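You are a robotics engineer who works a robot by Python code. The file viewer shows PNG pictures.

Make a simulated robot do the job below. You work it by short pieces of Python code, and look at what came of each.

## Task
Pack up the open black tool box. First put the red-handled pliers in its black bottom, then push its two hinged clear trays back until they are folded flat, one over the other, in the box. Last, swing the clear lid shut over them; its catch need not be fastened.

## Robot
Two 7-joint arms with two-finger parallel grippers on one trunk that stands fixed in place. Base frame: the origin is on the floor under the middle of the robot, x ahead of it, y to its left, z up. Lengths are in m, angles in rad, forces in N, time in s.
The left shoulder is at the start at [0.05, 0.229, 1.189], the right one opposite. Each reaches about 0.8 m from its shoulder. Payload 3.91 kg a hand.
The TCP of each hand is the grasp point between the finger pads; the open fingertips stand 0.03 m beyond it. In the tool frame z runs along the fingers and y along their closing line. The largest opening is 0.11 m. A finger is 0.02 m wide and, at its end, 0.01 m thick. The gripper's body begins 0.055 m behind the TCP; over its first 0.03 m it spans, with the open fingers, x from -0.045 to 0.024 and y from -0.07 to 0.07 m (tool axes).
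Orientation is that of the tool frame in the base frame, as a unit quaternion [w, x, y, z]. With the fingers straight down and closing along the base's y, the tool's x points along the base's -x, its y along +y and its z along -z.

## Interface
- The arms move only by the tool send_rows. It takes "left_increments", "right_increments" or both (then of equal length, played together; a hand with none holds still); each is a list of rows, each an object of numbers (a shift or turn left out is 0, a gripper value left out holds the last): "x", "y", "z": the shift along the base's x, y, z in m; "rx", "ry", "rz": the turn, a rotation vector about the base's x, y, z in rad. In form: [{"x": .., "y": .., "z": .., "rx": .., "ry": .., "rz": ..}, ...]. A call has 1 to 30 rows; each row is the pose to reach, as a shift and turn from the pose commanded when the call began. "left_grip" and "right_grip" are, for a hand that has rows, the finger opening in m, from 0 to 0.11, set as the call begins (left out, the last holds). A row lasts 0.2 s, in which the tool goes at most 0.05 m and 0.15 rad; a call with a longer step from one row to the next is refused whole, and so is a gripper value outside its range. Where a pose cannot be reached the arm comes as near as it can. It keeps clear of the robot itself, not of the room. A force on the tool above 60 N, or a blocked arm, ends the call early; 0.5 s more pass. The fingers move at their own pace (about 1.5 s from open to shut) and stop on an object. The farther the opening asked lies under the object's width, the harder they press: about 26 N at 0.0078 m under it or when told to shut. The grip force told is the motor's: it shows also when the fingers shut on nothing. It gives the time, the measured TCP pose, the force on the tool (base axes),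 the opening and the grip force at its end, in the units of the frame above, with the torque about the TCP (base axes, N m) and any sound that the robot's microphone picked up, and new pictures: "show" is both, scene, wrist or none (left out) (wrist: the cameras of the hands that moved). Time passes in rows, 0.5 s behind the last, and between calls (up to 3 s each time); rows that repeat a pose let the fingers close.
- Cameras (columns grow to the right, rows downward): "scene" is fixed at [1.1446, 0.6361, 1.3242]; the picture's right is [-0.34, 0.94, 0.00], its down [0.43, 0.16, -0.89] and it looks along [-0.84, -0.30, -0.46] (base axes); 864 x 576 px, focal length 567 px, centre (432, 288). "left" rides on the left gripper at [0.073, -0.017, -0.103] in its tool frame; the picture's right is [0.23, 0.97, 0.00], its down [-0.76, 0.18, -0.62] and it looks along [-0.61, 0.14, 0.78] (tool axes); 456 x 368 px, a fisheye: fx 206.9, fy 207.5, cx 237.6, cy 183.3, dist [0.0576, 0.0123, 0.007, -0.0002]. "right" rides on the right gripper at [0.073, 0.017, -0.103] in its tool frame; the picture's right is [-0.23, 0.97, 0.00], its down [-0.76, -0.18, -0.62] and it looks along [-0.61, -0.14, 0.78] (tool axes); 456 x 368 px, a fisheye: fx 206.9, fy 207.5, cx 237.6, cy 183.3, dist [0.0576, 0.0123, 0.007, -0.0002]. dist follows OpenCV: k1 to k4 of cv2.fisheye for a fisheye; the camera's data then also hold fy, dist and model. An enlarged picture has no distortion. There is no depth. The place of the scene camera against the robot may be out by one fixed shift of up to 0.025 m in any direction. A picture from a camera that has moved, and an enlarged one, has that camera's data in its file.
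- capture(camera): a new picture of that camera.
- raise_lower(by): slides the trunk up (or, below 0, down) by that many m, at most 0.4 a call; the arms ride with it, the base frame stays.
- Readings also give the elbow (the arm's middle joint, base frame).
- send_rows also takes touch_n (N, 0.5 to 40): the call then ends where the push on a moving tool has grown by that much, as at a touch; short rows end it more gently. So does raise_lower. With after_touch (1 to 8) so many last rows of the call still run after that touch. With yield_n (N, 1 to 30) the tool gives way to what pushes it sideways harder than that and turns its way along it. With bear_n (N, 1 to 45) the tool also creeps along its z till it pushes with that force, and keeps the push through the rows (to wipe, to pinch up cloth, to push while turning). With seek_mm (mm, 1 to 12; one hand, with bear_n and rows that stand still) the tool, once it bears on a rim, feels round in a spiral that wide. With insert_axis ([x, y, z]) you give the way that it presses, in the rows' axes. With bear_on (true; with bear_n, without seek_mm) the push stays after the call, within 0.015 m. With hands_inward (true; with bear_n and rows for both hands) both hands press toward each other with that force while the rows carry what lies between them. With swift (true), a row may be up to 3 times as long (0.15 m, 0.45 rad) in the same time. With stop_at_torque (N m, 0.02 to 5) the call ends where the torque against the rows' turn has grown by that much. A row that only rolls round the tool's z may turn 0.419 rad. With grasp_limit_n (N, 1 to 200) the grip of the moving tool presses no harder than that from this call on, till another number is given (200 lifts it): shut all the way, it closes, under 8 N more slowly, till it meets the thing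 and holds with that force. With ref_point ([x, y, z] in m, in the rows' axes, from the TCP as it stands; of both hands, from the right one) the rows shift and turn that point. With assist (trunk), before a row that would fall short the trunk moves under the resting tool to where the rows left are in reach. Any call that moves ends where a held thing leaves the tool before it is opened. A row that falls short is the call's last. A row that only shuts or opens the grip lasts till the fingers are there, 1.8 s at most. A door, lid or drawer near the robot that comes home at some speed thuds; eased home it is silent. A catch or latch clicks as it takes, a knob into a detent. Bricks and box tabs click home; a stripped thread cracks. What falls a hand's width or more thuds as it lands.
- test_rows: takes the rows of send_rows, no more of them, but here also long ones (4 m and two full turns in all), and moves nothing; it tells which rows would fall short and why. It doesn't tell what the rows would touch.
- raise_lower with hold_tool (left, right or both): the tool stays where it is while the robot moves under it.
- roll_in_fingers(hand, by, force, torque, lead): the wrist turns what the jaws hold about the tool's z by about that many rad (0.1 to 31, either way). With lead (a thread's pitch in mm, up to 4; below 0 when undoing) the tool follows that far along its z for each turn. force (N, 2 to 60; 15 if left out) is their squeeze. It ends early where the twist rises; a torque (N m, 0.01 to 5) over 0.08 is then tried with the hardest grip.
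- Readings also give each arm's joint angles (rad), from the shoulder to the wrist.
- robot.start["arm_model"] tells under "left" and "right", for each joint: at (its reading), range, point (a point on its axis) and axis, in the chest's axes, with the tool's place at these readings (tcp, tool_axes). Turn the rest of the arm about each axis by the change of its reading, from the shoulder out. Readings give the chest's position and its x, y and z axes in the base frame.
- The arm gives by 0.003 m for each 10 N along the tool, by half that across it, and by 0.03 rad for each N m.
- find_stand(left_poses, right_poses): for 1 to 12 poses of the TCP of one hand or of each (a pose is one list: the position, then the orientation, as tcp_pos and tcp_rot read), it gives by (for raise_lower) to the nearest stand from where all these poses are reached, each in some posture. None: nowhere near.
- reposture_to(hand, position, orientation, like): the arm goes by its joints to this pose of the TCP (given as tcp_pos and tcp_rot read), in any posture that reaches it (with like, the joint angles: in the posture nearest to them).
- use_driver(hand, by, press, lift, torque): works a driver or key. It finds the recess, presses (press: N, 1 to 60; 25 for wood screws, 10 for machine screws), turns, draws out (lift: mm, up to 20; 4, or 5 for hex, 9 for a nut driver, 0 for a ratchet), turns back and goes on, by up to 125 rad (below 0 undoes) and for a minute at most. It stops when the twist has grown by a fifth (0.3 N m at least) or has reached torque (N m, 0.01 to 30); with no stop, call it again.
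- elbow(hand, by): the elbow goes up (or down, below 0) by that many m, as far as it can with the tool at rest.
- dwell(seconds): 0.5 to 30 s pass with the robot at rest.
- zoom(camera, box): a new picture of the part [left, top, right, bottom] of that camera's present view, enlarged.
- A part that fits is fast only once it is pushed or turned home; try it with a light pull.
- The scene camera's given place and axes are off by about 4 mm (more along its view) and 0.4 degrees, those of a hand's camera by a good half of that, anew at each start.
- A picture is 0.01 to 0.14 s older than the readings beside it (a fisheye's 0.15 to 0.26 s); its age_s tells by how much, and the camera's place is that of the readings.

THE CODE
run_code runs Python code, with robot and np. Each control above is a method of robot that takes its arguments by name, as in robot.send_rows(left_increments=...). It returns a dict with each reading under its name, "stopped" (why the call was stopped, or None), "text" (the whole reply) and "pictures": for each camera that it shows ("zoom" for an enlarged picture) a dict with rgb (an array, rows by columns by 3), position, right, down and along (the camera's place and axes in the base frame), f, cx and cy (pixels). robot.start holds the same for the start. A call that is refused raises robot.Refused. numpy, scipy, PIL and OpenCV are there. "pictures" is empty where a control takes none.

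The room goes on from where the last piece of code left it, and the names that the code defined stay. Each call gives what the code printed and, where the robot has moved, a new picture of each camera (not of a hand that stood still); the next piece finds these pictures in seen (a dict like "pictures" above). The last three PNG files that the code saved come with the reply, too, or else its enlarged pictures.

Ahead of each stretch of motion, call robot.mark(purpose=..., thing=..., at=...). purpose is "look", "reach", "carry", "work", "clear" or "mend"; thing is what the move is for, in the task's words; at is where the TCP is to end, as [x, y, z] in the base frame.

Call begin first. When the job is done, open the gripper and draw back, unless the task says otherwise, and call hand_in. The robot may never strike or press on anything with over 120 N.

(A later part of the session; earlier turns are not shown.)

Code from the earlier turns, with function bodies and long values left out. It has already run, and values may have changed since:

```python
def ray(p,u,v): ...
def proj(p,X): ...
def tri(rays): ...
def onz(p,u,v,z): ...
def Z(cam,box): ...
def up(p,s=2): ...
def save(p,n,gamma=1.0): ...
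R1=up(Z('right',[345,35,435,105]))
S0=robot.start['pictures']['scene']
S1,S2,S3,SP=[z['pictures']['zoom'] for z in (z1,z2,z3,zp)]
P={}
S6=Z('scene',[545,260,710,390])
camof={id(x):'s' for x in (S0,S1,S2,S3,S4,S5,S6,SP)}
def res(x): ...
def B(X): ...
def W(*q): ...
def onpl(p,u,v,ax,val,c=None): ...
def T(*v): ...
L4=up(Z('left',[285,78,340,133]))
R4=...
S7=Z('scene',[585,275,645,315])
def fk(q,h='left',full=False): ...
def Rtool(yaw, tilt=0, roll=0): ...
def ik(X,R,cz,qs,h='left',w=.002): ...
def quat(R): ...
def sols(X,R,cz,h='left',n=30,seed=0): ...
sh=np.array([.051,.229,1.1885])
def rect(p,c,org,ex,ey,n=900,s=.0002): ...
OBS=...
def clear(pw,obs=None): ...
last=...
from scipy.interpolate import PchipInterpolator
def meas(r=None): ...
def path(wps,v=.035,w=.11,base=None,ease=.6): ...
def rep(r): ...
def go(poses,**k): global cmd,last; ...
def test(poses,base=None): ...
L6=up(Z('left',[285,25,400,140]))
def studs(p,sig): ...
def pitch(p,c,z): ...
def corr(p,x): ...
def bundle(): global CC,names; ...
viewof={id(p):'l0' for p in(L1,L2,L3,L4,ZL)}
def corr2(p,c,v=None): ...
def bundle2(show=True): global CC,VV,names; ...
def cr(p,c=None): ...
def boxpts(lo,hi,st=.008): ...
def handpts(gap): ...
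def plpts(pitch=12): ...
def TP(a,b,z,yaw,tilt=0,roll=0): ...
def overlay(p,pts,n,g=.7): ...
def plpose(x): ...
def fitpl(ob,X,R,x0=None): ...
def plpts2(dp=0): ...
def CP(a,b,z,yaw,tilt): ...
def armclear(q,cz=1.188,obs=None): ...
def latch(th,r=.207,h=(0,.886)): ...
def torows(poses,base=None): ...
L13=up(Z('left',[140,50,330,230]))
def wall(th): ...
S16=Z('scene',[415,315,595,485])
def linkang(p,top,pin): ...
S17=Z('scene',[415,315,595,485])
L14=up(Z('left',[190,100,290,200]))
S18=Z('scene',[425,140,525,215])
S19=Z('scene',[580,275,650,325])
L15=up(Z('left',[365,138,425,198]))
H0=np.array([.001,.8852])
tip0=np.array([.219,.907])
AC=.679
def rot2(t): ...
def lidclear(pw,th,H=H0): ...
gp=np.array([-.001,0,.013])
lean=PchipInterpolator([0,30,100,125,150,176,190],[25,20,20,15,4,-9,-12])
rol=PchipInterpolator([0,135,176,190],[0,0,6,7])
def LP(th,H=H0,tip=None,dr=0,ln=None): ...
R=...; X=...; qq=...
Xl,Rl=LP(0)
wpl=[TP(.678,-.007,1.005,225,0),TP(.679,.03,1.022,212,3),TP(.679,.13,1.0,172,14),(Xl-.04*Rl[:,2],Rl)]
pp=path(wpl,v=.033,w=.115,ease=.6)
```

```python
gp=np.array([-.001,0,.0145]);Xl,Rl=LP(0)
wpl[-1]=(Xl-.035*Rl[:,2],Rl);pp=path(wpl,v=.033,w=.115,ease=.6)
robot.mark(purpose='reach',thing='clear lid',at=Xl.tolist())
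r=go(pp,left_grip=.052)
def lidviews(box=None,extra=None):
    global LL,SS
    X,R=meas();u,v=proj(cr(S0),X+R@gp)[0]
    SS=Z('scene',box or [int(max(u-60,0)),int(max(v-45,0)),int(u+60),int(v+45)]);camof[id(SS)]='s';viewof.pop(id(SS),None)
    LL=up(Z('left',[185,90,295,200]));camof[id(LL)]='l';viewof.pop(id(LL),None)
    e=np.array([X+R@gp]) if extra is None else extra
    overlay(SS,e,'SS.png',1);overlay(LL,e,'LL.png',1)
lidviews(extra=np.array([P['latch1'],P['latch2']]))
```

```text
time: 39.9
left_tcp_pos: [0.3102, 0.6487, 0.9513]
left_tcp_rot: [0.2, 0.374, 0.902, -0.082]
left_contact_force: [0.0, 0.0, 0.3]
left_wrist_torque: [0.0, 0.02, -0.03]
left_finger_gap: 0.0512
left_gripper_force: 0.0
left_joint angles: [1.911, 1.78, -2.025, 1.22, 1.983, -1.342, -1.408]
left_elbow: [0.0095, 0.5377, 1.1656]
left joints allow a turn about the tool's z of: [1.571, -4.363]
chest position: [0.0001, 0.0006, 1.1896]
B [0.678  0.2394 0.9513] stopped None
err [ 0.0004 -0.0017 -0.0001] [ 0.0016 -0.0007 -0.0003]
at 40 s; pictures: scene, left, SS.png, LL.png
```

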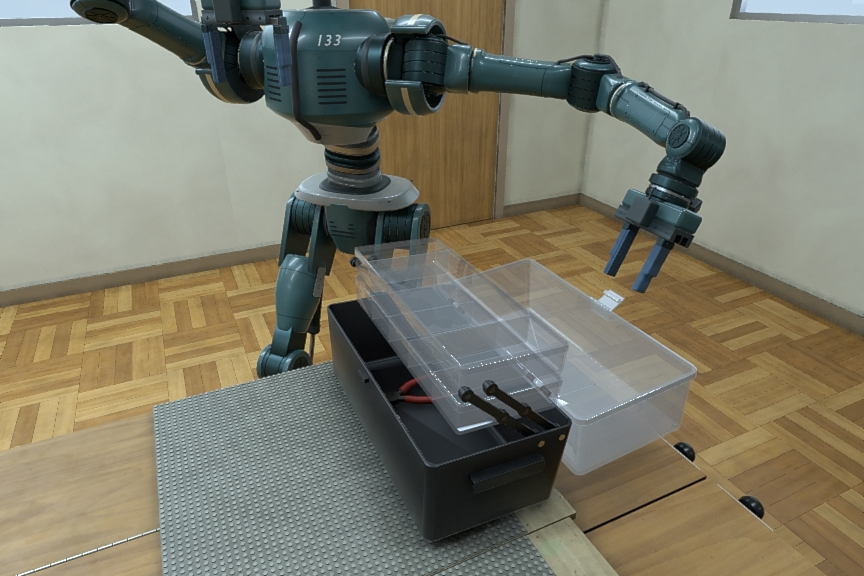

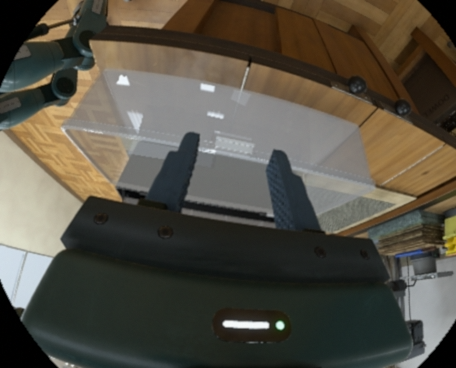

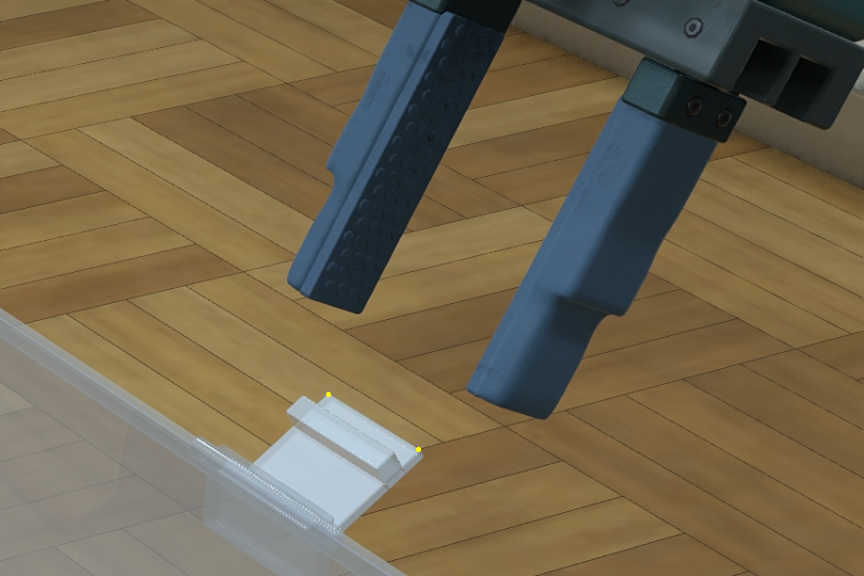

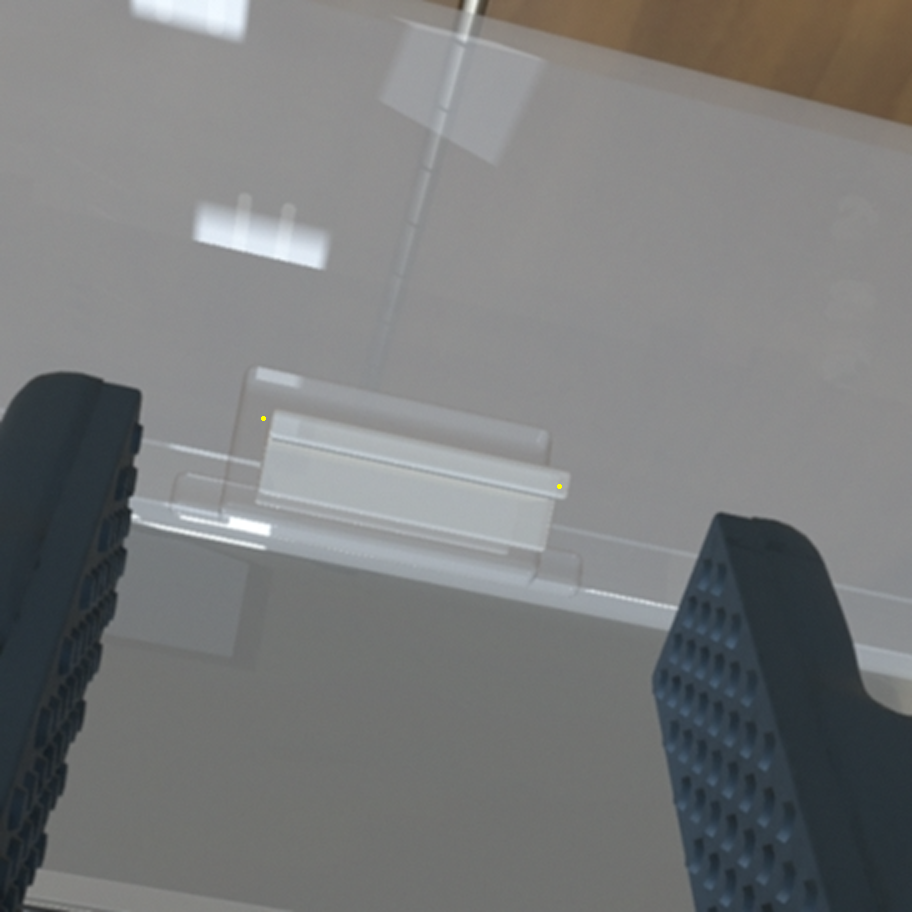

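```python
a1=T((LL,271,435),(SS,329,395));a2=T((LL,567,498),(SS,419,450));print(a1,a2)
X,R=meas();print('finger',(W(T((LL,141,391),(SS,360,314))[0])-X)@R)
AC=.680;tip0=np.array([.2187,.9072]);Xl,Rl=LP(0)
robot.mark(purpose='reach',thing='clear lid',at=Xl.tolist())
r=go(path([(Xl,Rl)],v=.014),left_grip=.042)
assert np.linalg.norm(r['left_contact_force'])<2.5
r=go([(Xl,Rl)],left_grip=0.0,grasp_limit_n=12)
lidviews()
```

```text
(array([0.6645, 0.218 , 0.9075]), array([0.0002, 0.0002])) (array([0.6959, 0.2179, 0.9078]), array([0.0001, 0.0001]))
finger [ 0.01   -0.0256  0.0299]
time: 40.9
left_tcp_pos: [0.3212, 0.6407, 0.9191]
left_tcp_rot: [0.2, 0.374, 0.902, -0.083]
left_contact_force: [1.3, -0.3, 0.2]
left_wrist_torque: [0.01, -0.02, 0.05]
left_finger_gap: 0.0414
left_gripper_force: 0.1
left_joint angles: [1.876, 1.73, -2.138, 1.211, 2.07, -1.215, -1.436]
left_elbow: [0.0233, 0.5387, 1.1673]
left joints allow a turn about the tool's z of: [1.571, -4.363]
chest position: [0.0003, 0.0006, 1.1896]
B [0.6802 0.2259 0.9191] stopped None
err [-0.      0.0002 -0.0008] [-0.0002  0.     -0.0007]
time: 42.1
left_tcp_pos: [0.3208, 0.6404, 0.9192]
left_tcp_rot: [0.2, 0.374, 0.902, -0.083]
left_contact_force: [-0.5, 0.2, -0.5]
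left_mean force: [-0.11, -0.34, -0.1]
left_wrist_torque: [-0.02, -0.01, 0.0]
left_finger_gap: 0.0319
left_gripper_force: 10.8
left_joint angles: [1.876, 1.731, -2.136, 1.213, 2.068, -1.216, -1.436]
left_elbow: [0.0233, 0.5387, 1.1673]
left joints allow a turn about the tool's z of: [1.571, -4.363]
chest position: [0.0002, 0.0006, 1.1896]
B [0.6797 0.226  0.9192] stopped None
err [-0.0004 -0.0001 -0.0007] [-0.0002  0.     -0.0007]
at 42 s; pictures: scene, left, SS.png, LL.png
```

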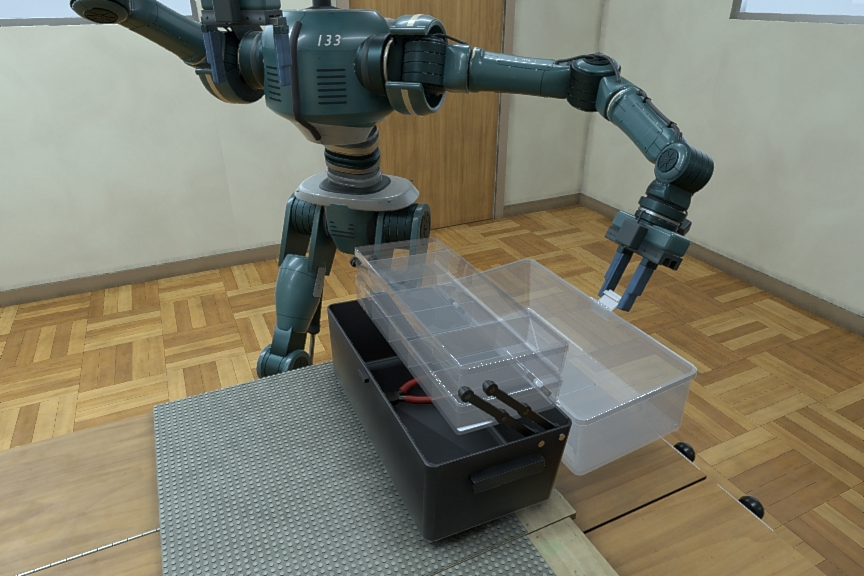

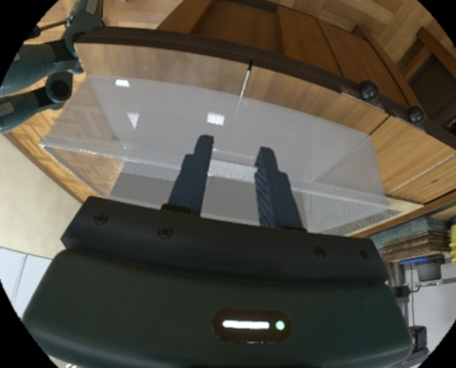

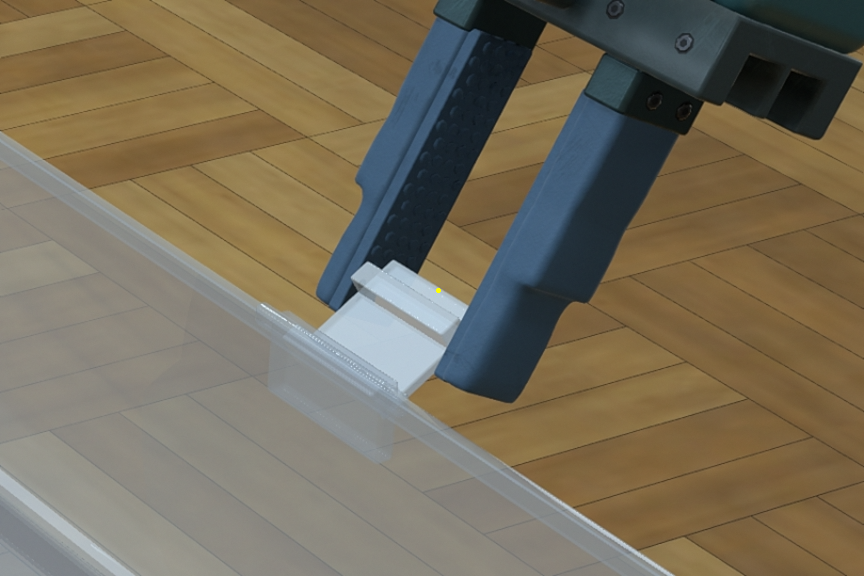

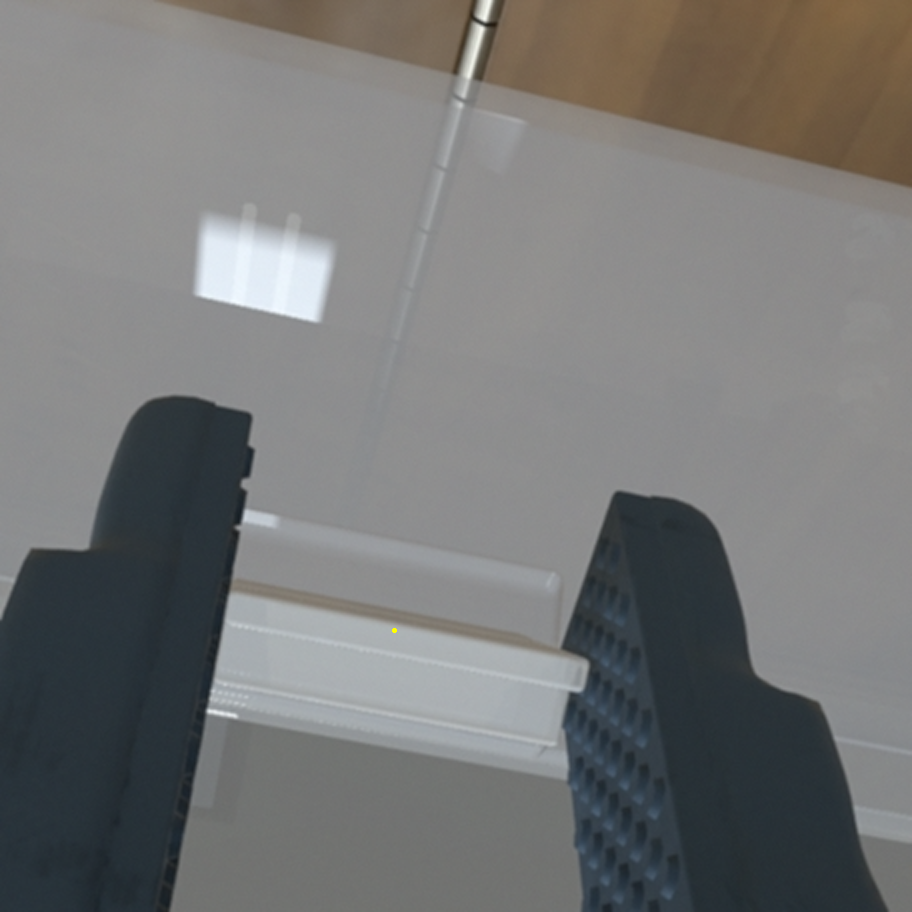

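```python
def intool(p,u,v,y,ps=None):
    X,R=ps or meas();o_,d=ray(cr(p),u,v);o_=(o_-X)@R;d=d@R;return o_+d*(y-o_[1])/d[1]
print('tip',intool(LL,586,673,.016),intool(SS,393,261,-.016))
robot.mark(purpose='work',thing='clear lid',at=LP(176,np.array([-.005,.889]))[0].tolist())
r=go([LP(t) for t in(1.5,4.5,8.5,13,18,23,27.5,31.5,34)])
lidviews()
```

```text
tip [0.0013 0.016  0.0102] [-0.001  -0.016   0.0144]
time: 44.3
left_tcp_pos: [0.3574, 0.6038, 1.0397]
left_tcp_rot: [0.156, 0.377, 0.911, -0.065]
left_contact_force: [-1.4, 2.0, 0.4]
left_wrist_torque: [0.11, 0.15, 0.0]
left_finger_gap: 0.0319
left_gripper_force: 13.2
left_joint angles: [1.962, 1.689, -1.805, 1.379, 1.796, -1.555, -1.077]
left_elbow: [0.0355, 0.5378, 1.1787]
left joints allow a turn about the tool's z of: [1.92, -4.014]
chest position: [-0.0004, 0.0003, 1.1883]
B [0.6797 0.1742 1.0397] stopped None
err [ 0.0004 -0.0008  0.0012] [0.0062 0.0073 0.0005]
at 44 s; pictures: scene, left, SS.png, LL.png
```

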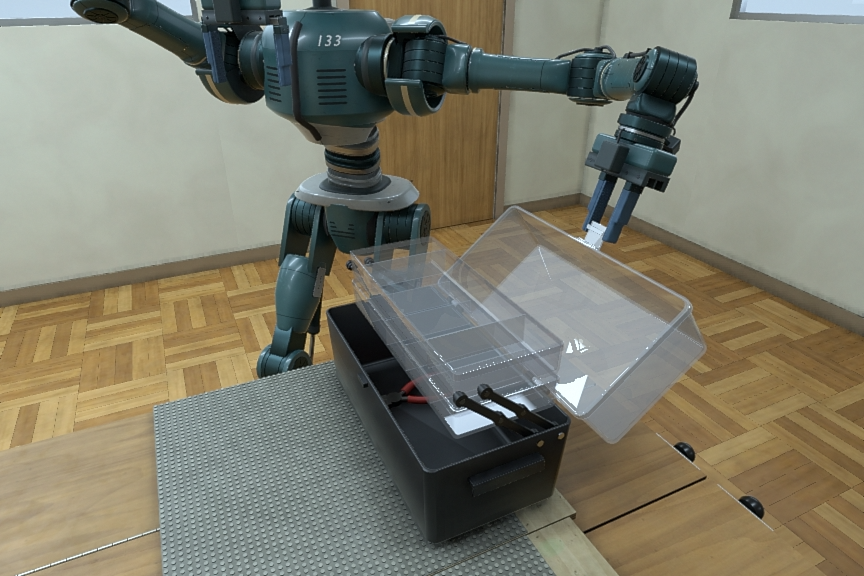

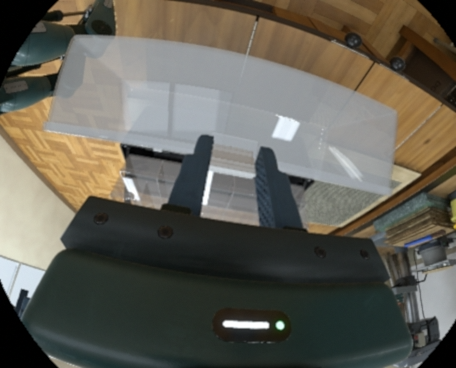

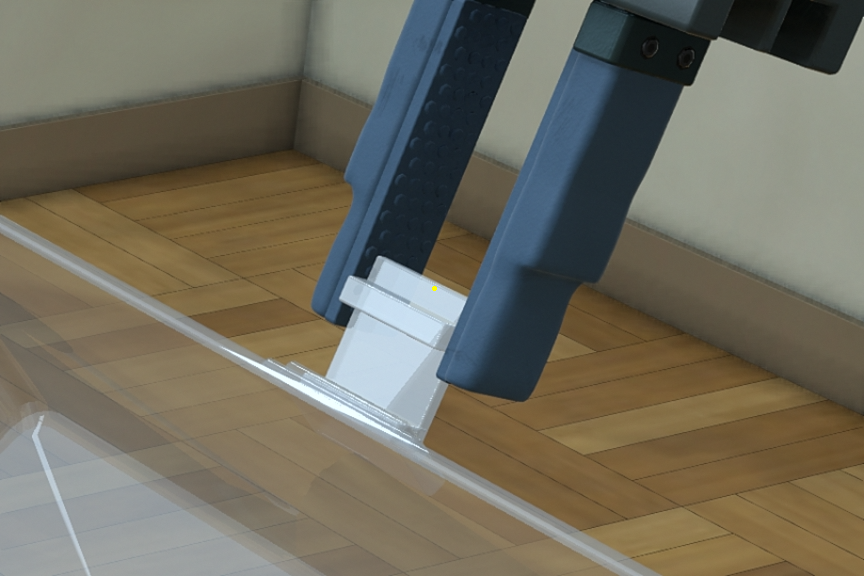

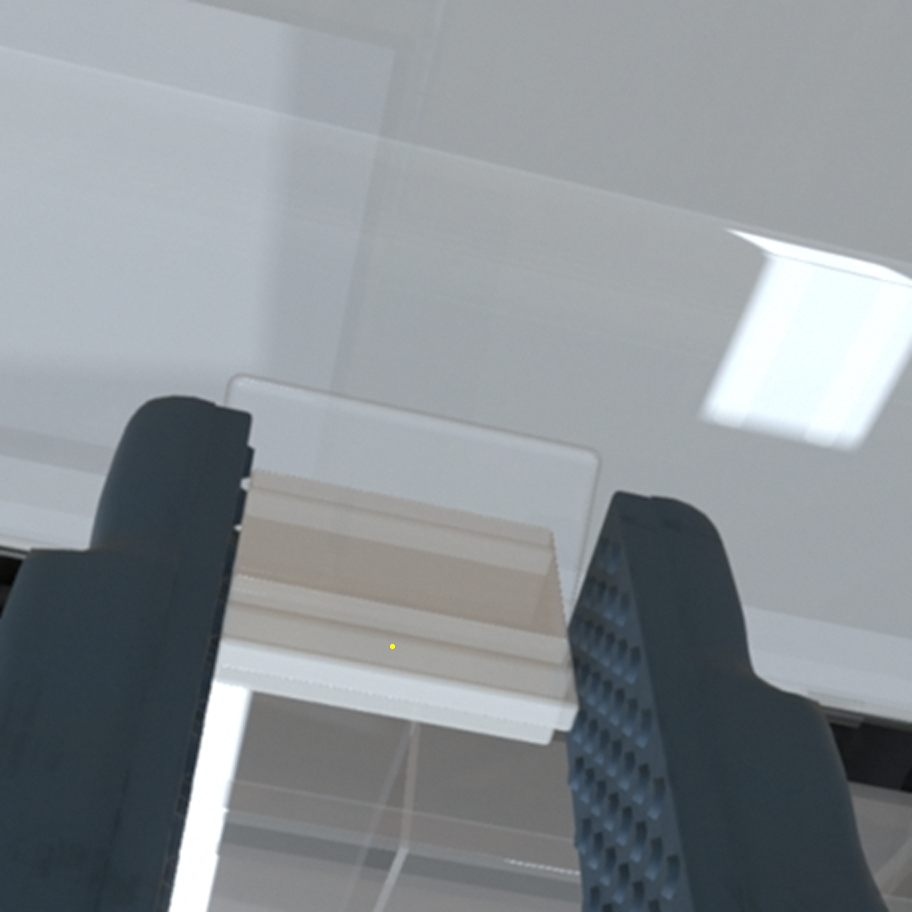

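```python
print('tip',intool(LL,574,718,.016),intool(SS,379,256,-.016))
X,R=meas();t=intool(SS,379,256,-.016);print(B(X+R@t))
t2=intool(SS,327,376,-.016);d=B(R@(t-t2));print('latch angle',np.degrees(np.arctan2(d[2],d[1])))
S20=Z('scene',[415,315,595,485]);camof[id(S20)]='s';save(S20,'S20.png',.7)
```

```text
tip [-0.0014  0.016   0.0095] [-0.0039 -0.016   0.0131]
[0.6637 0.1662 1.0287]
latch angle 69.0762997567727
at 44 s; pictures: S20.png
```

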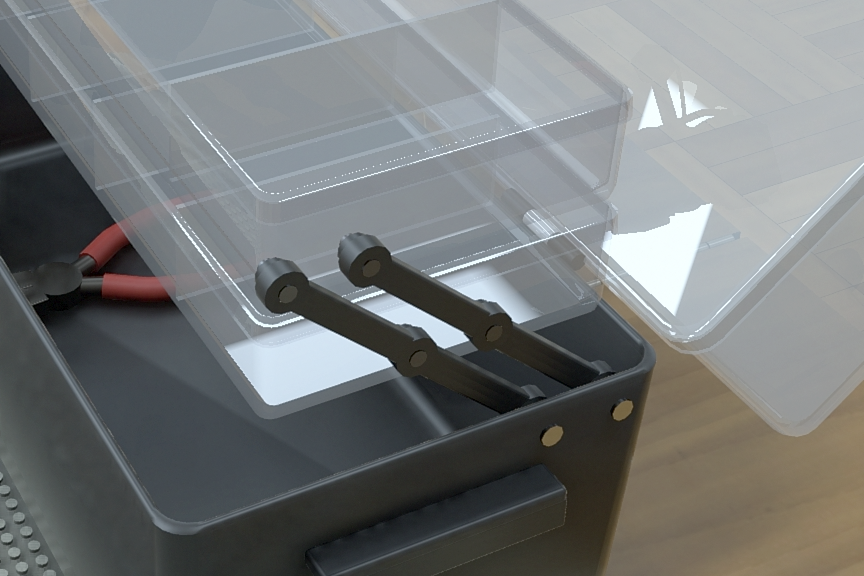

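```python
def pinset(p,uv): return np.array([onpl(p,*q,0,a)[1:] for q,a in zip(uv,(.867,.867,.8555,.8555))])
A0=pinset(S17,[(625,413),(555,436),(388,255),(306,277)])
def hinge(p,uv):
    A1=pinset(p,uv);a=A0-A0.mean(0);b=A1-A1.mean(0);t=np.degrees(np.arctan2((a[:,0]*b[:,1]-a[:,1]*b[:,0]).sum(),(a*b).sum()))
    return A1.mean(0)+rot2(t)@(H0-A0.mean(0)),t
H1,t=hinge(S20,[(623,410),(552,435),(371,268),(287,294)]);print(H1,t,np.linalg.norm(np.array([.1662,1.0287])-H1),np.linalg.norm(tip0-H0))
assert np.linalg.norm(H1-H0)<.008
ths=(36,39.5,44,49,54.5,60,65.5,71,76.5,81.5,86,89,91)
pp=[LP(t,H0+(H1-H0)*min(1,(i+1)/5)) for i,t in enumerate(ths)]
r=go(pp+[pp[-1]][:0])
lidviews()
S20=Z('scene',[415,315,595,485]);camof[id(S20)]='s';save(S20,'S20.png',.7)
```

```text
[-0.001   0.8884] 3.0731896516233466 0.21831945653364596 0.21880879781215382
time: 47.3
left_tcp_pos: [0.4951, 0.4672, 1.1171]
left_tcp_rot: [0.156, 0.376, 0.911, -0.064]
left_contact_force: [-1.5, 1.8, -7.8]
left_wrist_torque: [0.14, 0.22, 0.01]
left_finger_gap: 0.0317
left_gripper_force: 14.0
left_joint angles: [1.99, 1.257, -1.784, 1.353, 1.868, -1.517, -0.677]
left_elbow: [0.1587, 0.5151, 1.2339]
left joints allow a turn about the tool's z of: [2.269, -3.665]
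chest position: [0.0002, 0.0005, 1.1903]
B [ 0.6804 -0.0197  1.1171] stopped None
err [-0.0005  0.0012 -0.0018] [0.0077 0.0067 0.0027]
at 47 s; pictures: scene, left, SS.png, LL.png, S20.png
```

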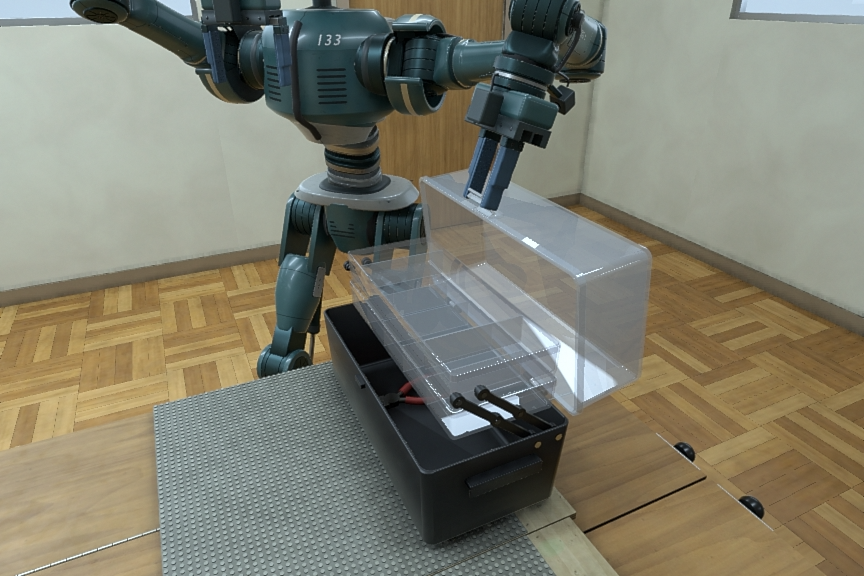

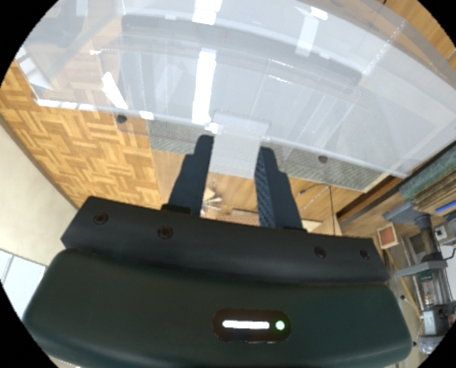

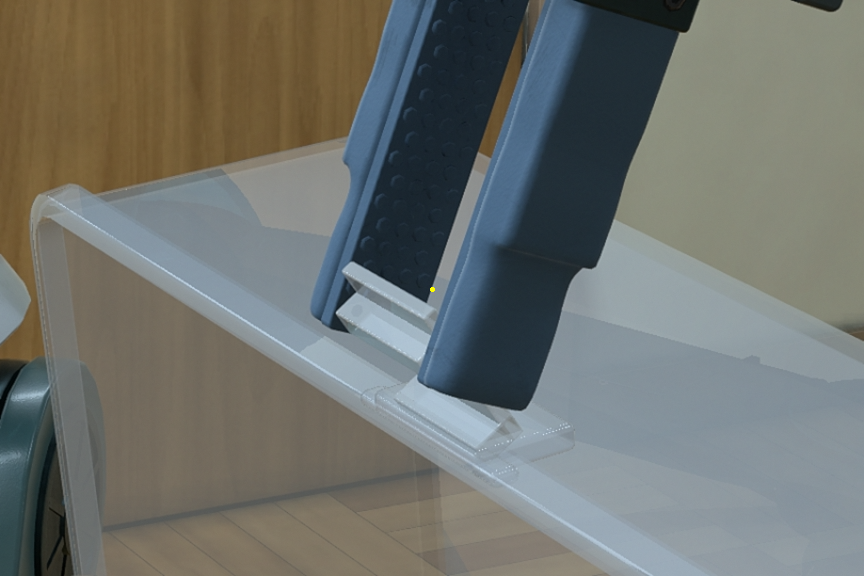

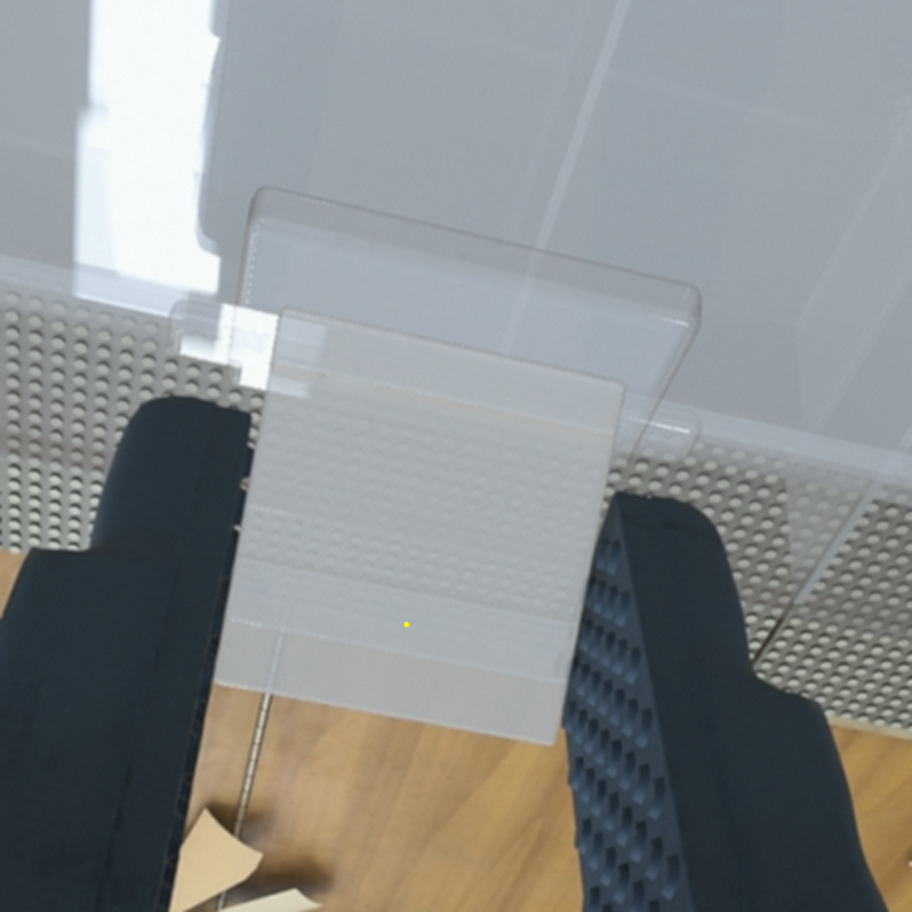

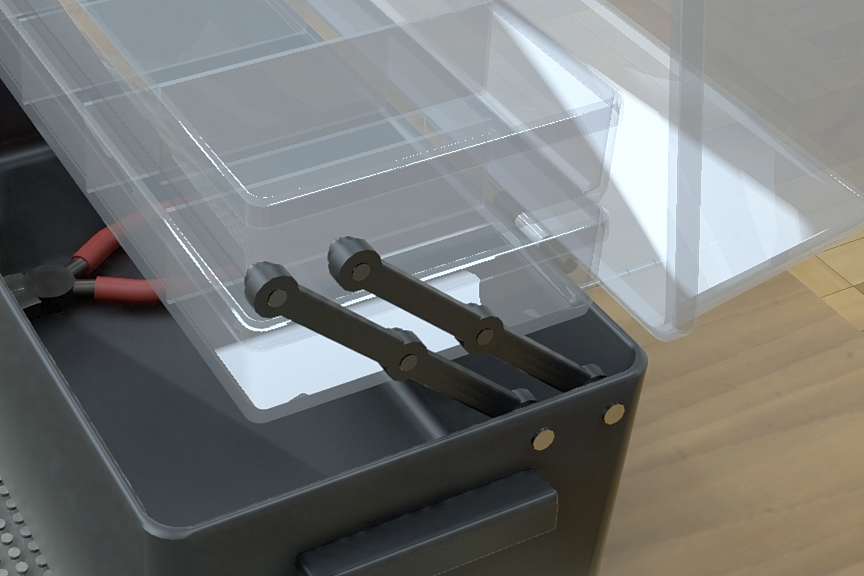

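```python
X,R=meas()
H2,t=hinge(S20,[(615,414),(544,439),(361,272),(277,298)]);print(H2,t)
tp=intool(SS,346,265,-.016);rt=intool(SS,503,428,.016);print('tip',tp,intool(LL,555,745,.016),'root',rt,intool(LL,624,382,.016))
e1=(tp-rt)*[1,0,1];e1/=np.linalg.norm(e1);d=B(R@e1);print('latch angle',np.degrees(np.arctan2(d[2],d[1])))
v=B(X+R@tp)[1:]-H2;thn=np.degrees(np.arctan2(v[1],v[0])-np.arctan2(*(tip0-H0)[::-1]));print('tip radius',np.linalg.norm(v),'lid turned',thn)
gp=tp*[1,0,1]-.0095*e1;vg=B(X+R@gp)[1:]-H2;print(gp,np.linalg.norm(vg))
print('rim corner',onpl(SS,45,200,0,.495))
lean=PchipInterpolator([85,105,125,150,176,190],[20,18,13,3,-9,-12]);rol=PchipInterpolator([0,140,176,190],[0,0,6.5,7])
def LQ(th,H=None,dr=0):
    H=H2 if H is None else H;v=rot2(th-thn)@vg;p=H+v*(1+dr/np.linalg.norm(v));R=Rtool(135,float(lean(th)),-float(rol(th)));return W(AC,*p)-R@gp,R
for th in(thn,100,120,140,150,160,168,176):
    X_,R_=LQ(th);print(th,B(X_).round(4),lidclear(X_+handpts(.031)@R_.T,th,H2),round(np.linalg.norm(X_-.19*R_[:,2]-sh),3))
test([LQ(t) for t in(100,120,140,150,160,168,176)])
```

```text
[-0.0043  0.888 ] 3.0852806769926904
tip [-0.0106 -0.016   0.0165] [-0.0107  0.016   0.0145] root [0.0133 0.016  0.0342] [0.0166 0.016  0.0337]
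latch angle 123.9401725098538
tip radius 0.2193064038822566 lid turned 92.34006786571388
[-0.003   0.      0.0221] 0.2108021894716291
rim corner [ 0.495  -0.0215  1.0696]
92.34006786571388 [ 0.68   -0.0197  1.1171] 0.012 0.501
100 [ 0.68   -0.0476  1.1119] 0.011 0.506
120 [ 0.68   -0.1157  1.0821] 0.01 0.525
140 [ 0.68   -0.1704  1.0316] 0.009 0.554
150 [ 0.6796 -0.1906  1.0002] 0.01 0.568
160 [ 0.6786 -0.2053  0.966 ] 0.01 0.579
168 [ 0.6779 -0.2127  0.9372] 0.011 0.588
176 [ 0.6775 -0.2156  0.9078] 0.008 0.597
every row is in reach
at 47 s; pictures: scene
```

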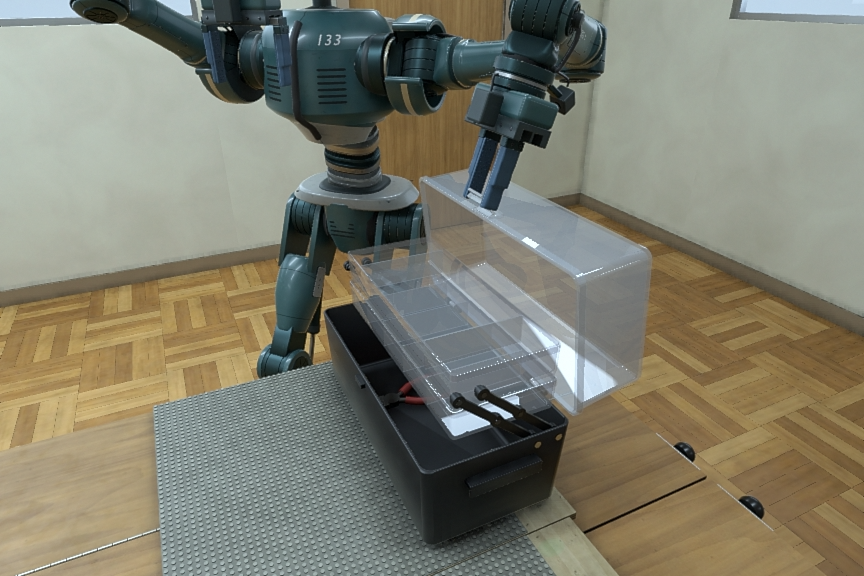

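```python
pp=[LQ(t,dr=-.0008) for t in(94,97.5,102,107,112,117,122,127,131,134,136)]
r=go(pp)
lidviews()
S20=Z('scene',[415,315,595,485]);camof[id(S20)]='s';save(S20,'S20.png',.7)
```

```text
time: 50.0
left_tcp_pos: [0.5931, 0.3684, 1.0445]
left_tcp_rot: [0.073, 0.382, 0.921, -0.028]
left_contact_force: [-0.1, 1.6, -1.8]
left_wrist_torque: [0.09, 0.07, 0.02]
left_finger_gap: 0.0319
left_gripper_force: 13.3
left_joint angles: [1.798, 0.796, -1.855, 1.049, 1.848, -1.414, -0.564]
left_elbow: [0.2753, 0.4392, 1.2363]
left joints allow a turn about the tool's z of: [2.443, -3.665]
chest position: [-0.0002, 0.0001, 1.1899]
B [ 0.6799 -0.1589  1.0445] stopped None
err [-0.001   0.0009  0.0019] [ 0.0035 -0.0025 -0.0006]
at 50 s; pictures: scene, left, SS.png, LL.png, S20.png
```

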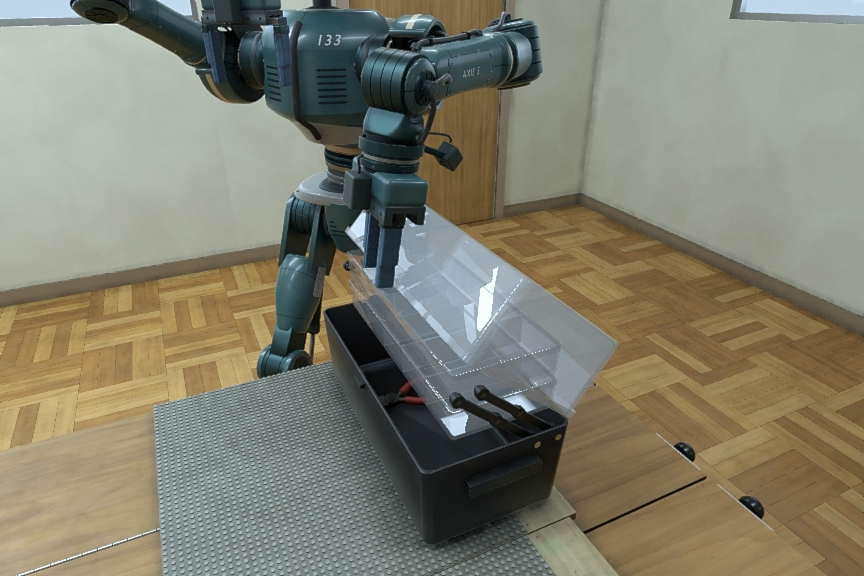

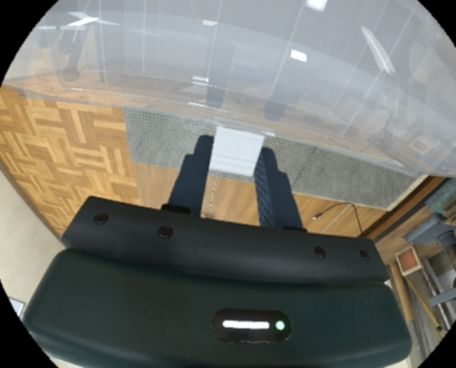

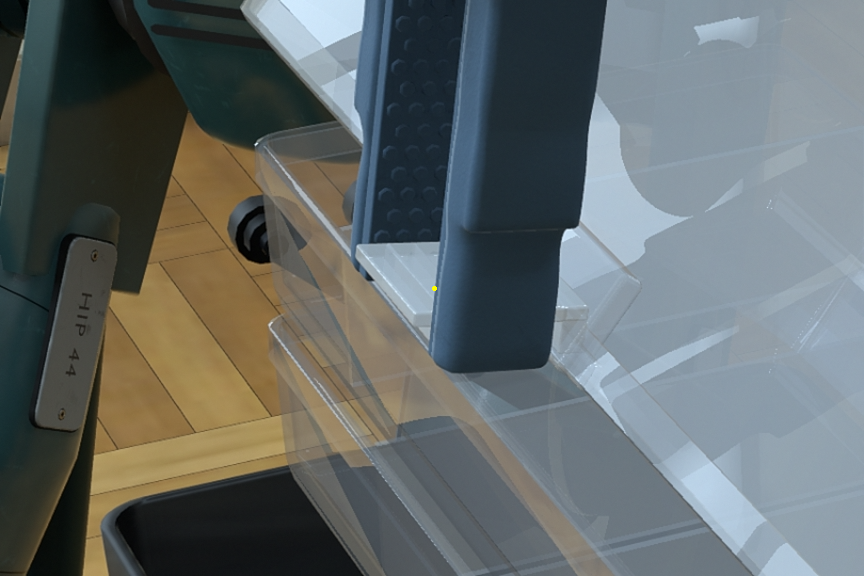

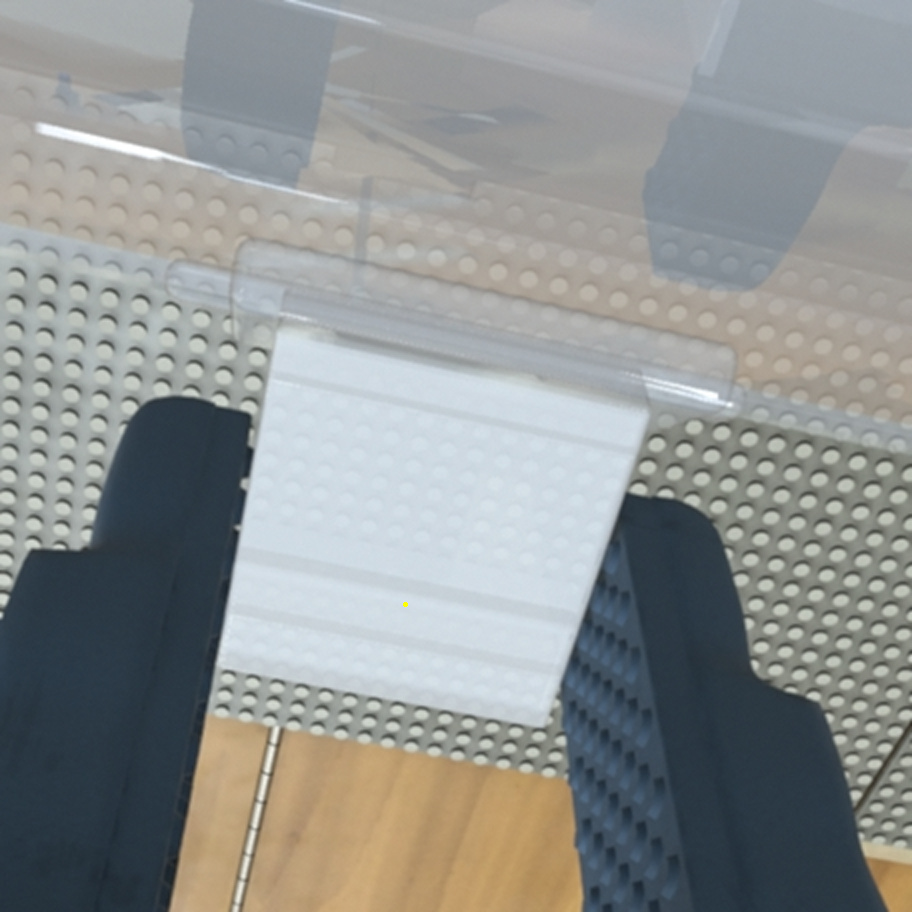

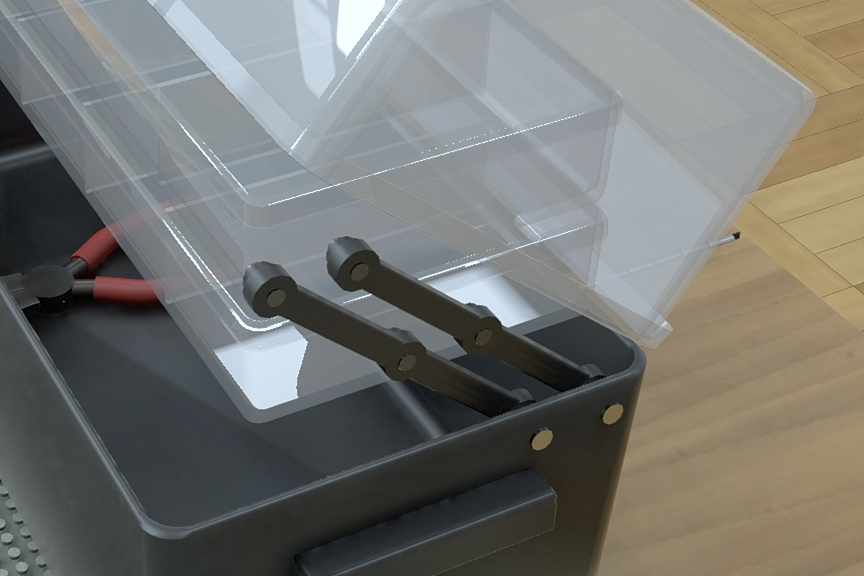

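```python
X,R=meas()
H2,t=hinge(S20,[(613,414),(542,439),(359,272),(276,298)]);print(H2,t)
tp=intool(SS,357,246,-.016);rt=intool(SS,588,312,.016);print('tip',tp,intool(LL,546,727,.016),'root',rt)
e1=(tp-rt)*[1,0,1];e1/=np.linalg.norm(e1);d=B(R@e1);print('latch angle',np.degrees(np.arctan2(d[2],d[1])))
v=B(X+R@tp)[1:]-H2;thn=np.degrees(np.arctan2(v[1],v[0])-np.arctan2(*(tip0-H0)[::-1]));print('tip radius',np.linalg.norm(v),'lid turned',thn)
gp=tp*[1,0,1]-.0095*e1;vg=B(X+R@gp)[1:]-H2;print(gp,np.linalg.norm(vg))
assert 132<thn<140 and abs(np.linalg.norm(vg)-.211)<.003
rol=PchipInterpolator([0,145,176,190],[0,0,5,5.5])
X_,R_=LQ(176);print(lidclear(X_+handpts(.031)@R_.T,176,H2),np.linalg.norm(X_-.19*R_[:,2]-sh))
pp=[LQ(t,dr=-.0003) for t in(138,141,145,149.5,154,158,161.5,164.5,167,169,170.5)]
r=go(pp)
lidviews()
S20=Z('scene',[300,200,620,560]);camof[id(S20)]='s';save(S20,'S20.png',.7)
```

```text
[-0.005   0.8882] 3.0502288391585544
tip [-0.0125 -0.016   0.02  ] [-0.0129  0.016   0.0215] root [0.0209 0.016  0.0212]
latch angle 168.92149136348354
tip radius 0.2187476209449539 lid turned 134.96730381578058
[-0.003   0.      0.0204] 0.2104728731929092
0.008 0.6014299797289556
time: 52.4
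left_tcp_pos: [0.6322, 0.3289, 0.9278]
left_tcp_rot: [-0.044, 0.388, 0.919, 0.057]
left_contact_force: [2.4, 1.9, -0.4]
left_wrist_torque: [0.01, 0.08, -0.24]
left_finger_gap: 0.0323
left_gripper_force: 13.2
left_joint angles: [1.55, 0.384, -1.948, 0.571, 1.756, -1.408, -0.618]
left_elbow: [0.3449, 0.3293, 1.1778]
left joints allow a turn about the tool's z of: [2.269, -3.665]
chest position: [0.0002, 0.0005, 1.1881]
B [ 0.6796 -0.2145  0.9278] stopped None
err [0.0012 0.0004 0.0009] [-0.0019  0.0054 -0.0085]
at 52 s; pictures: scene, left, SS.png, LL.png, S20.png
```

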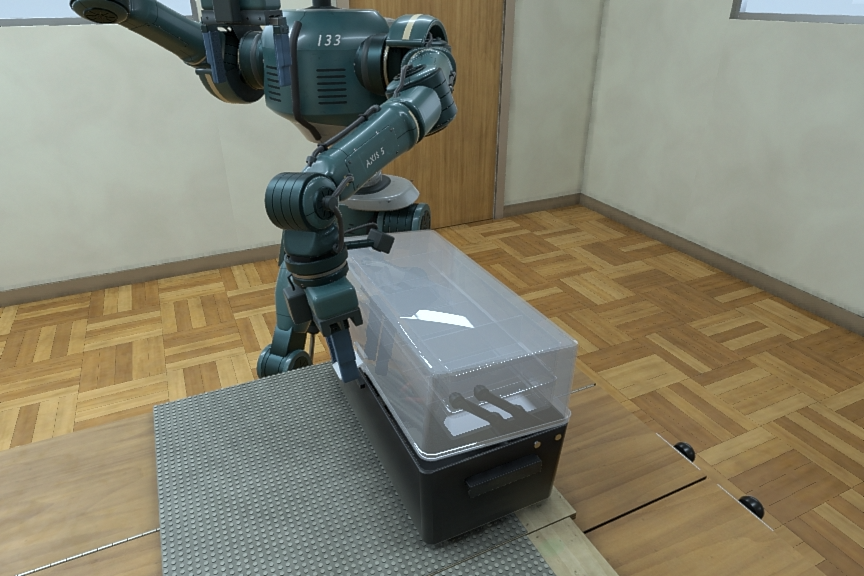

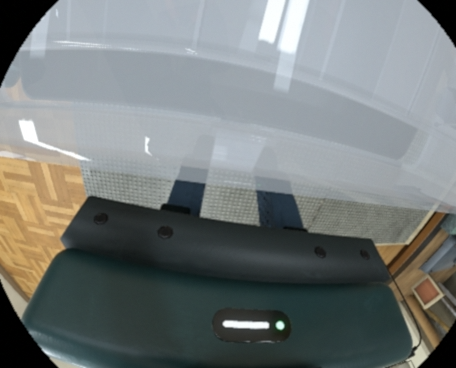

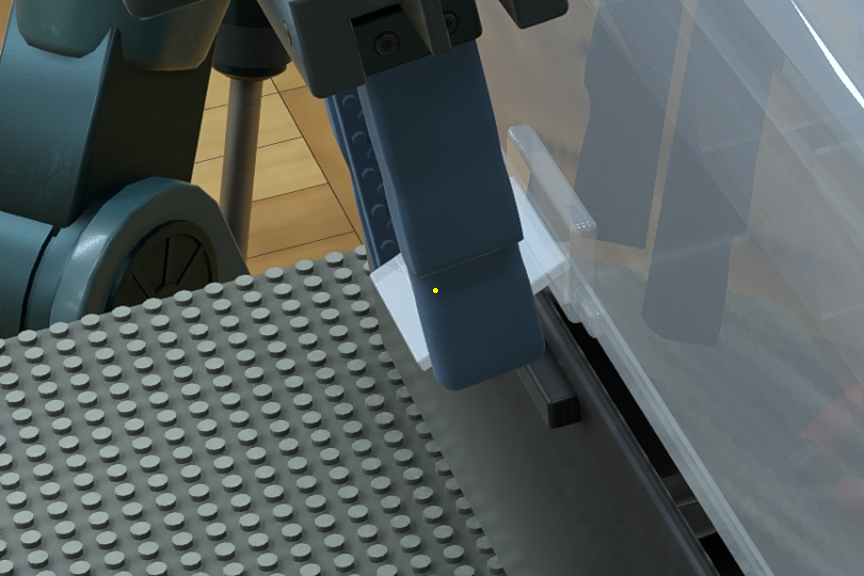

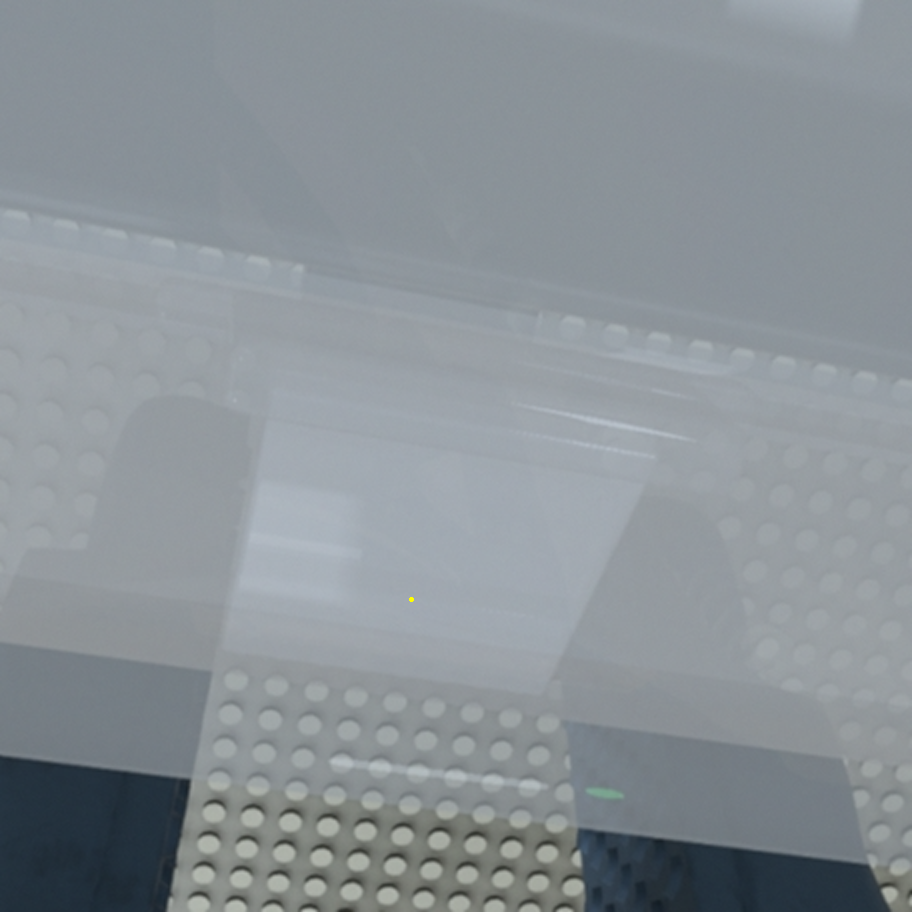

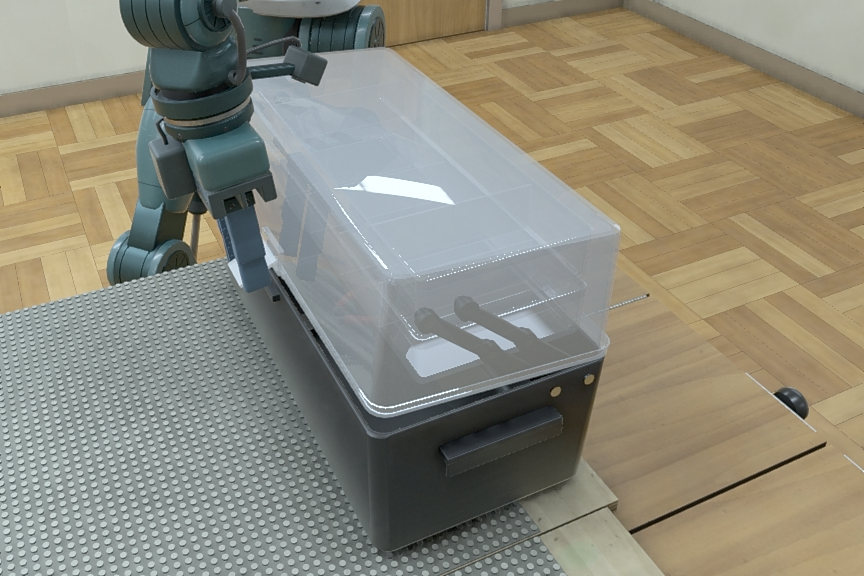

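```python
lean=PchipInterpolator([160,170.5,178],[-1.5,float(lean(170.5)),-8]);rol=PchipInterpolator([160,170.5,178],[2,float(rol(170.5)),4.7])
pp=[LQ(t,dr=-.0003) for t in(172,173.5,175,176,177,177.7)]
X_,R_=pp[-1];print(lidclear(X_+handpts(.031)@R_.T,176,H2),np.linalg.norm(X_-.19*R_[:,2]-sh));test(pp)
r=go(pp,touch_n=3)
lidviews()
S20=Z('scene',[400,395,590,500]);camof[id(S20)]='s';save(S20,'S20.png',.7)
```

```text
0.006 0.6006978785830608
every row is in reach
time: 53.9
left_tcp_pos: [0.6332, 0.3276, 0.9144]
left_tcp_rot: [-0.048, 0.388, 0.918, 0.058]
left_contact_force: [0.6, 0.2, -0.7]
left_wrist_torque: [-0.11, -0.01, -0.02]
left_finger_gap: 0.0323
left_gripper_force: 13.5
left_joint angles: [1.513, 0.354, -1.934, 0.51, 1.744, -1.401, -0.644]
left_elbow: [0.3455, 0.3159, 1.1685]
left joints allow a turn about the tool's z of: [2.269, -3.665]
chest position: [0.0, 0.0003, 1.1881]
heard: thud
stopped in row 5 (left hand): the force on the tool changed by as much as was asked; the commanded pose now lies on the row's line, as far along as the tool got
B [ 0.6794 -0.2161  0.9144] stopped stopped in row 5 (left hand): the force on the tool changed by as much as was asked; the commanded pose now lies on the row's line, as far along as the tool got
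err [ 0.0016 -0.0001  0.0139] [-0.0126  0.0043 -0.008 ]
at 54 s; pictures: scene, left, SS.png, LL.png, S20.png
```

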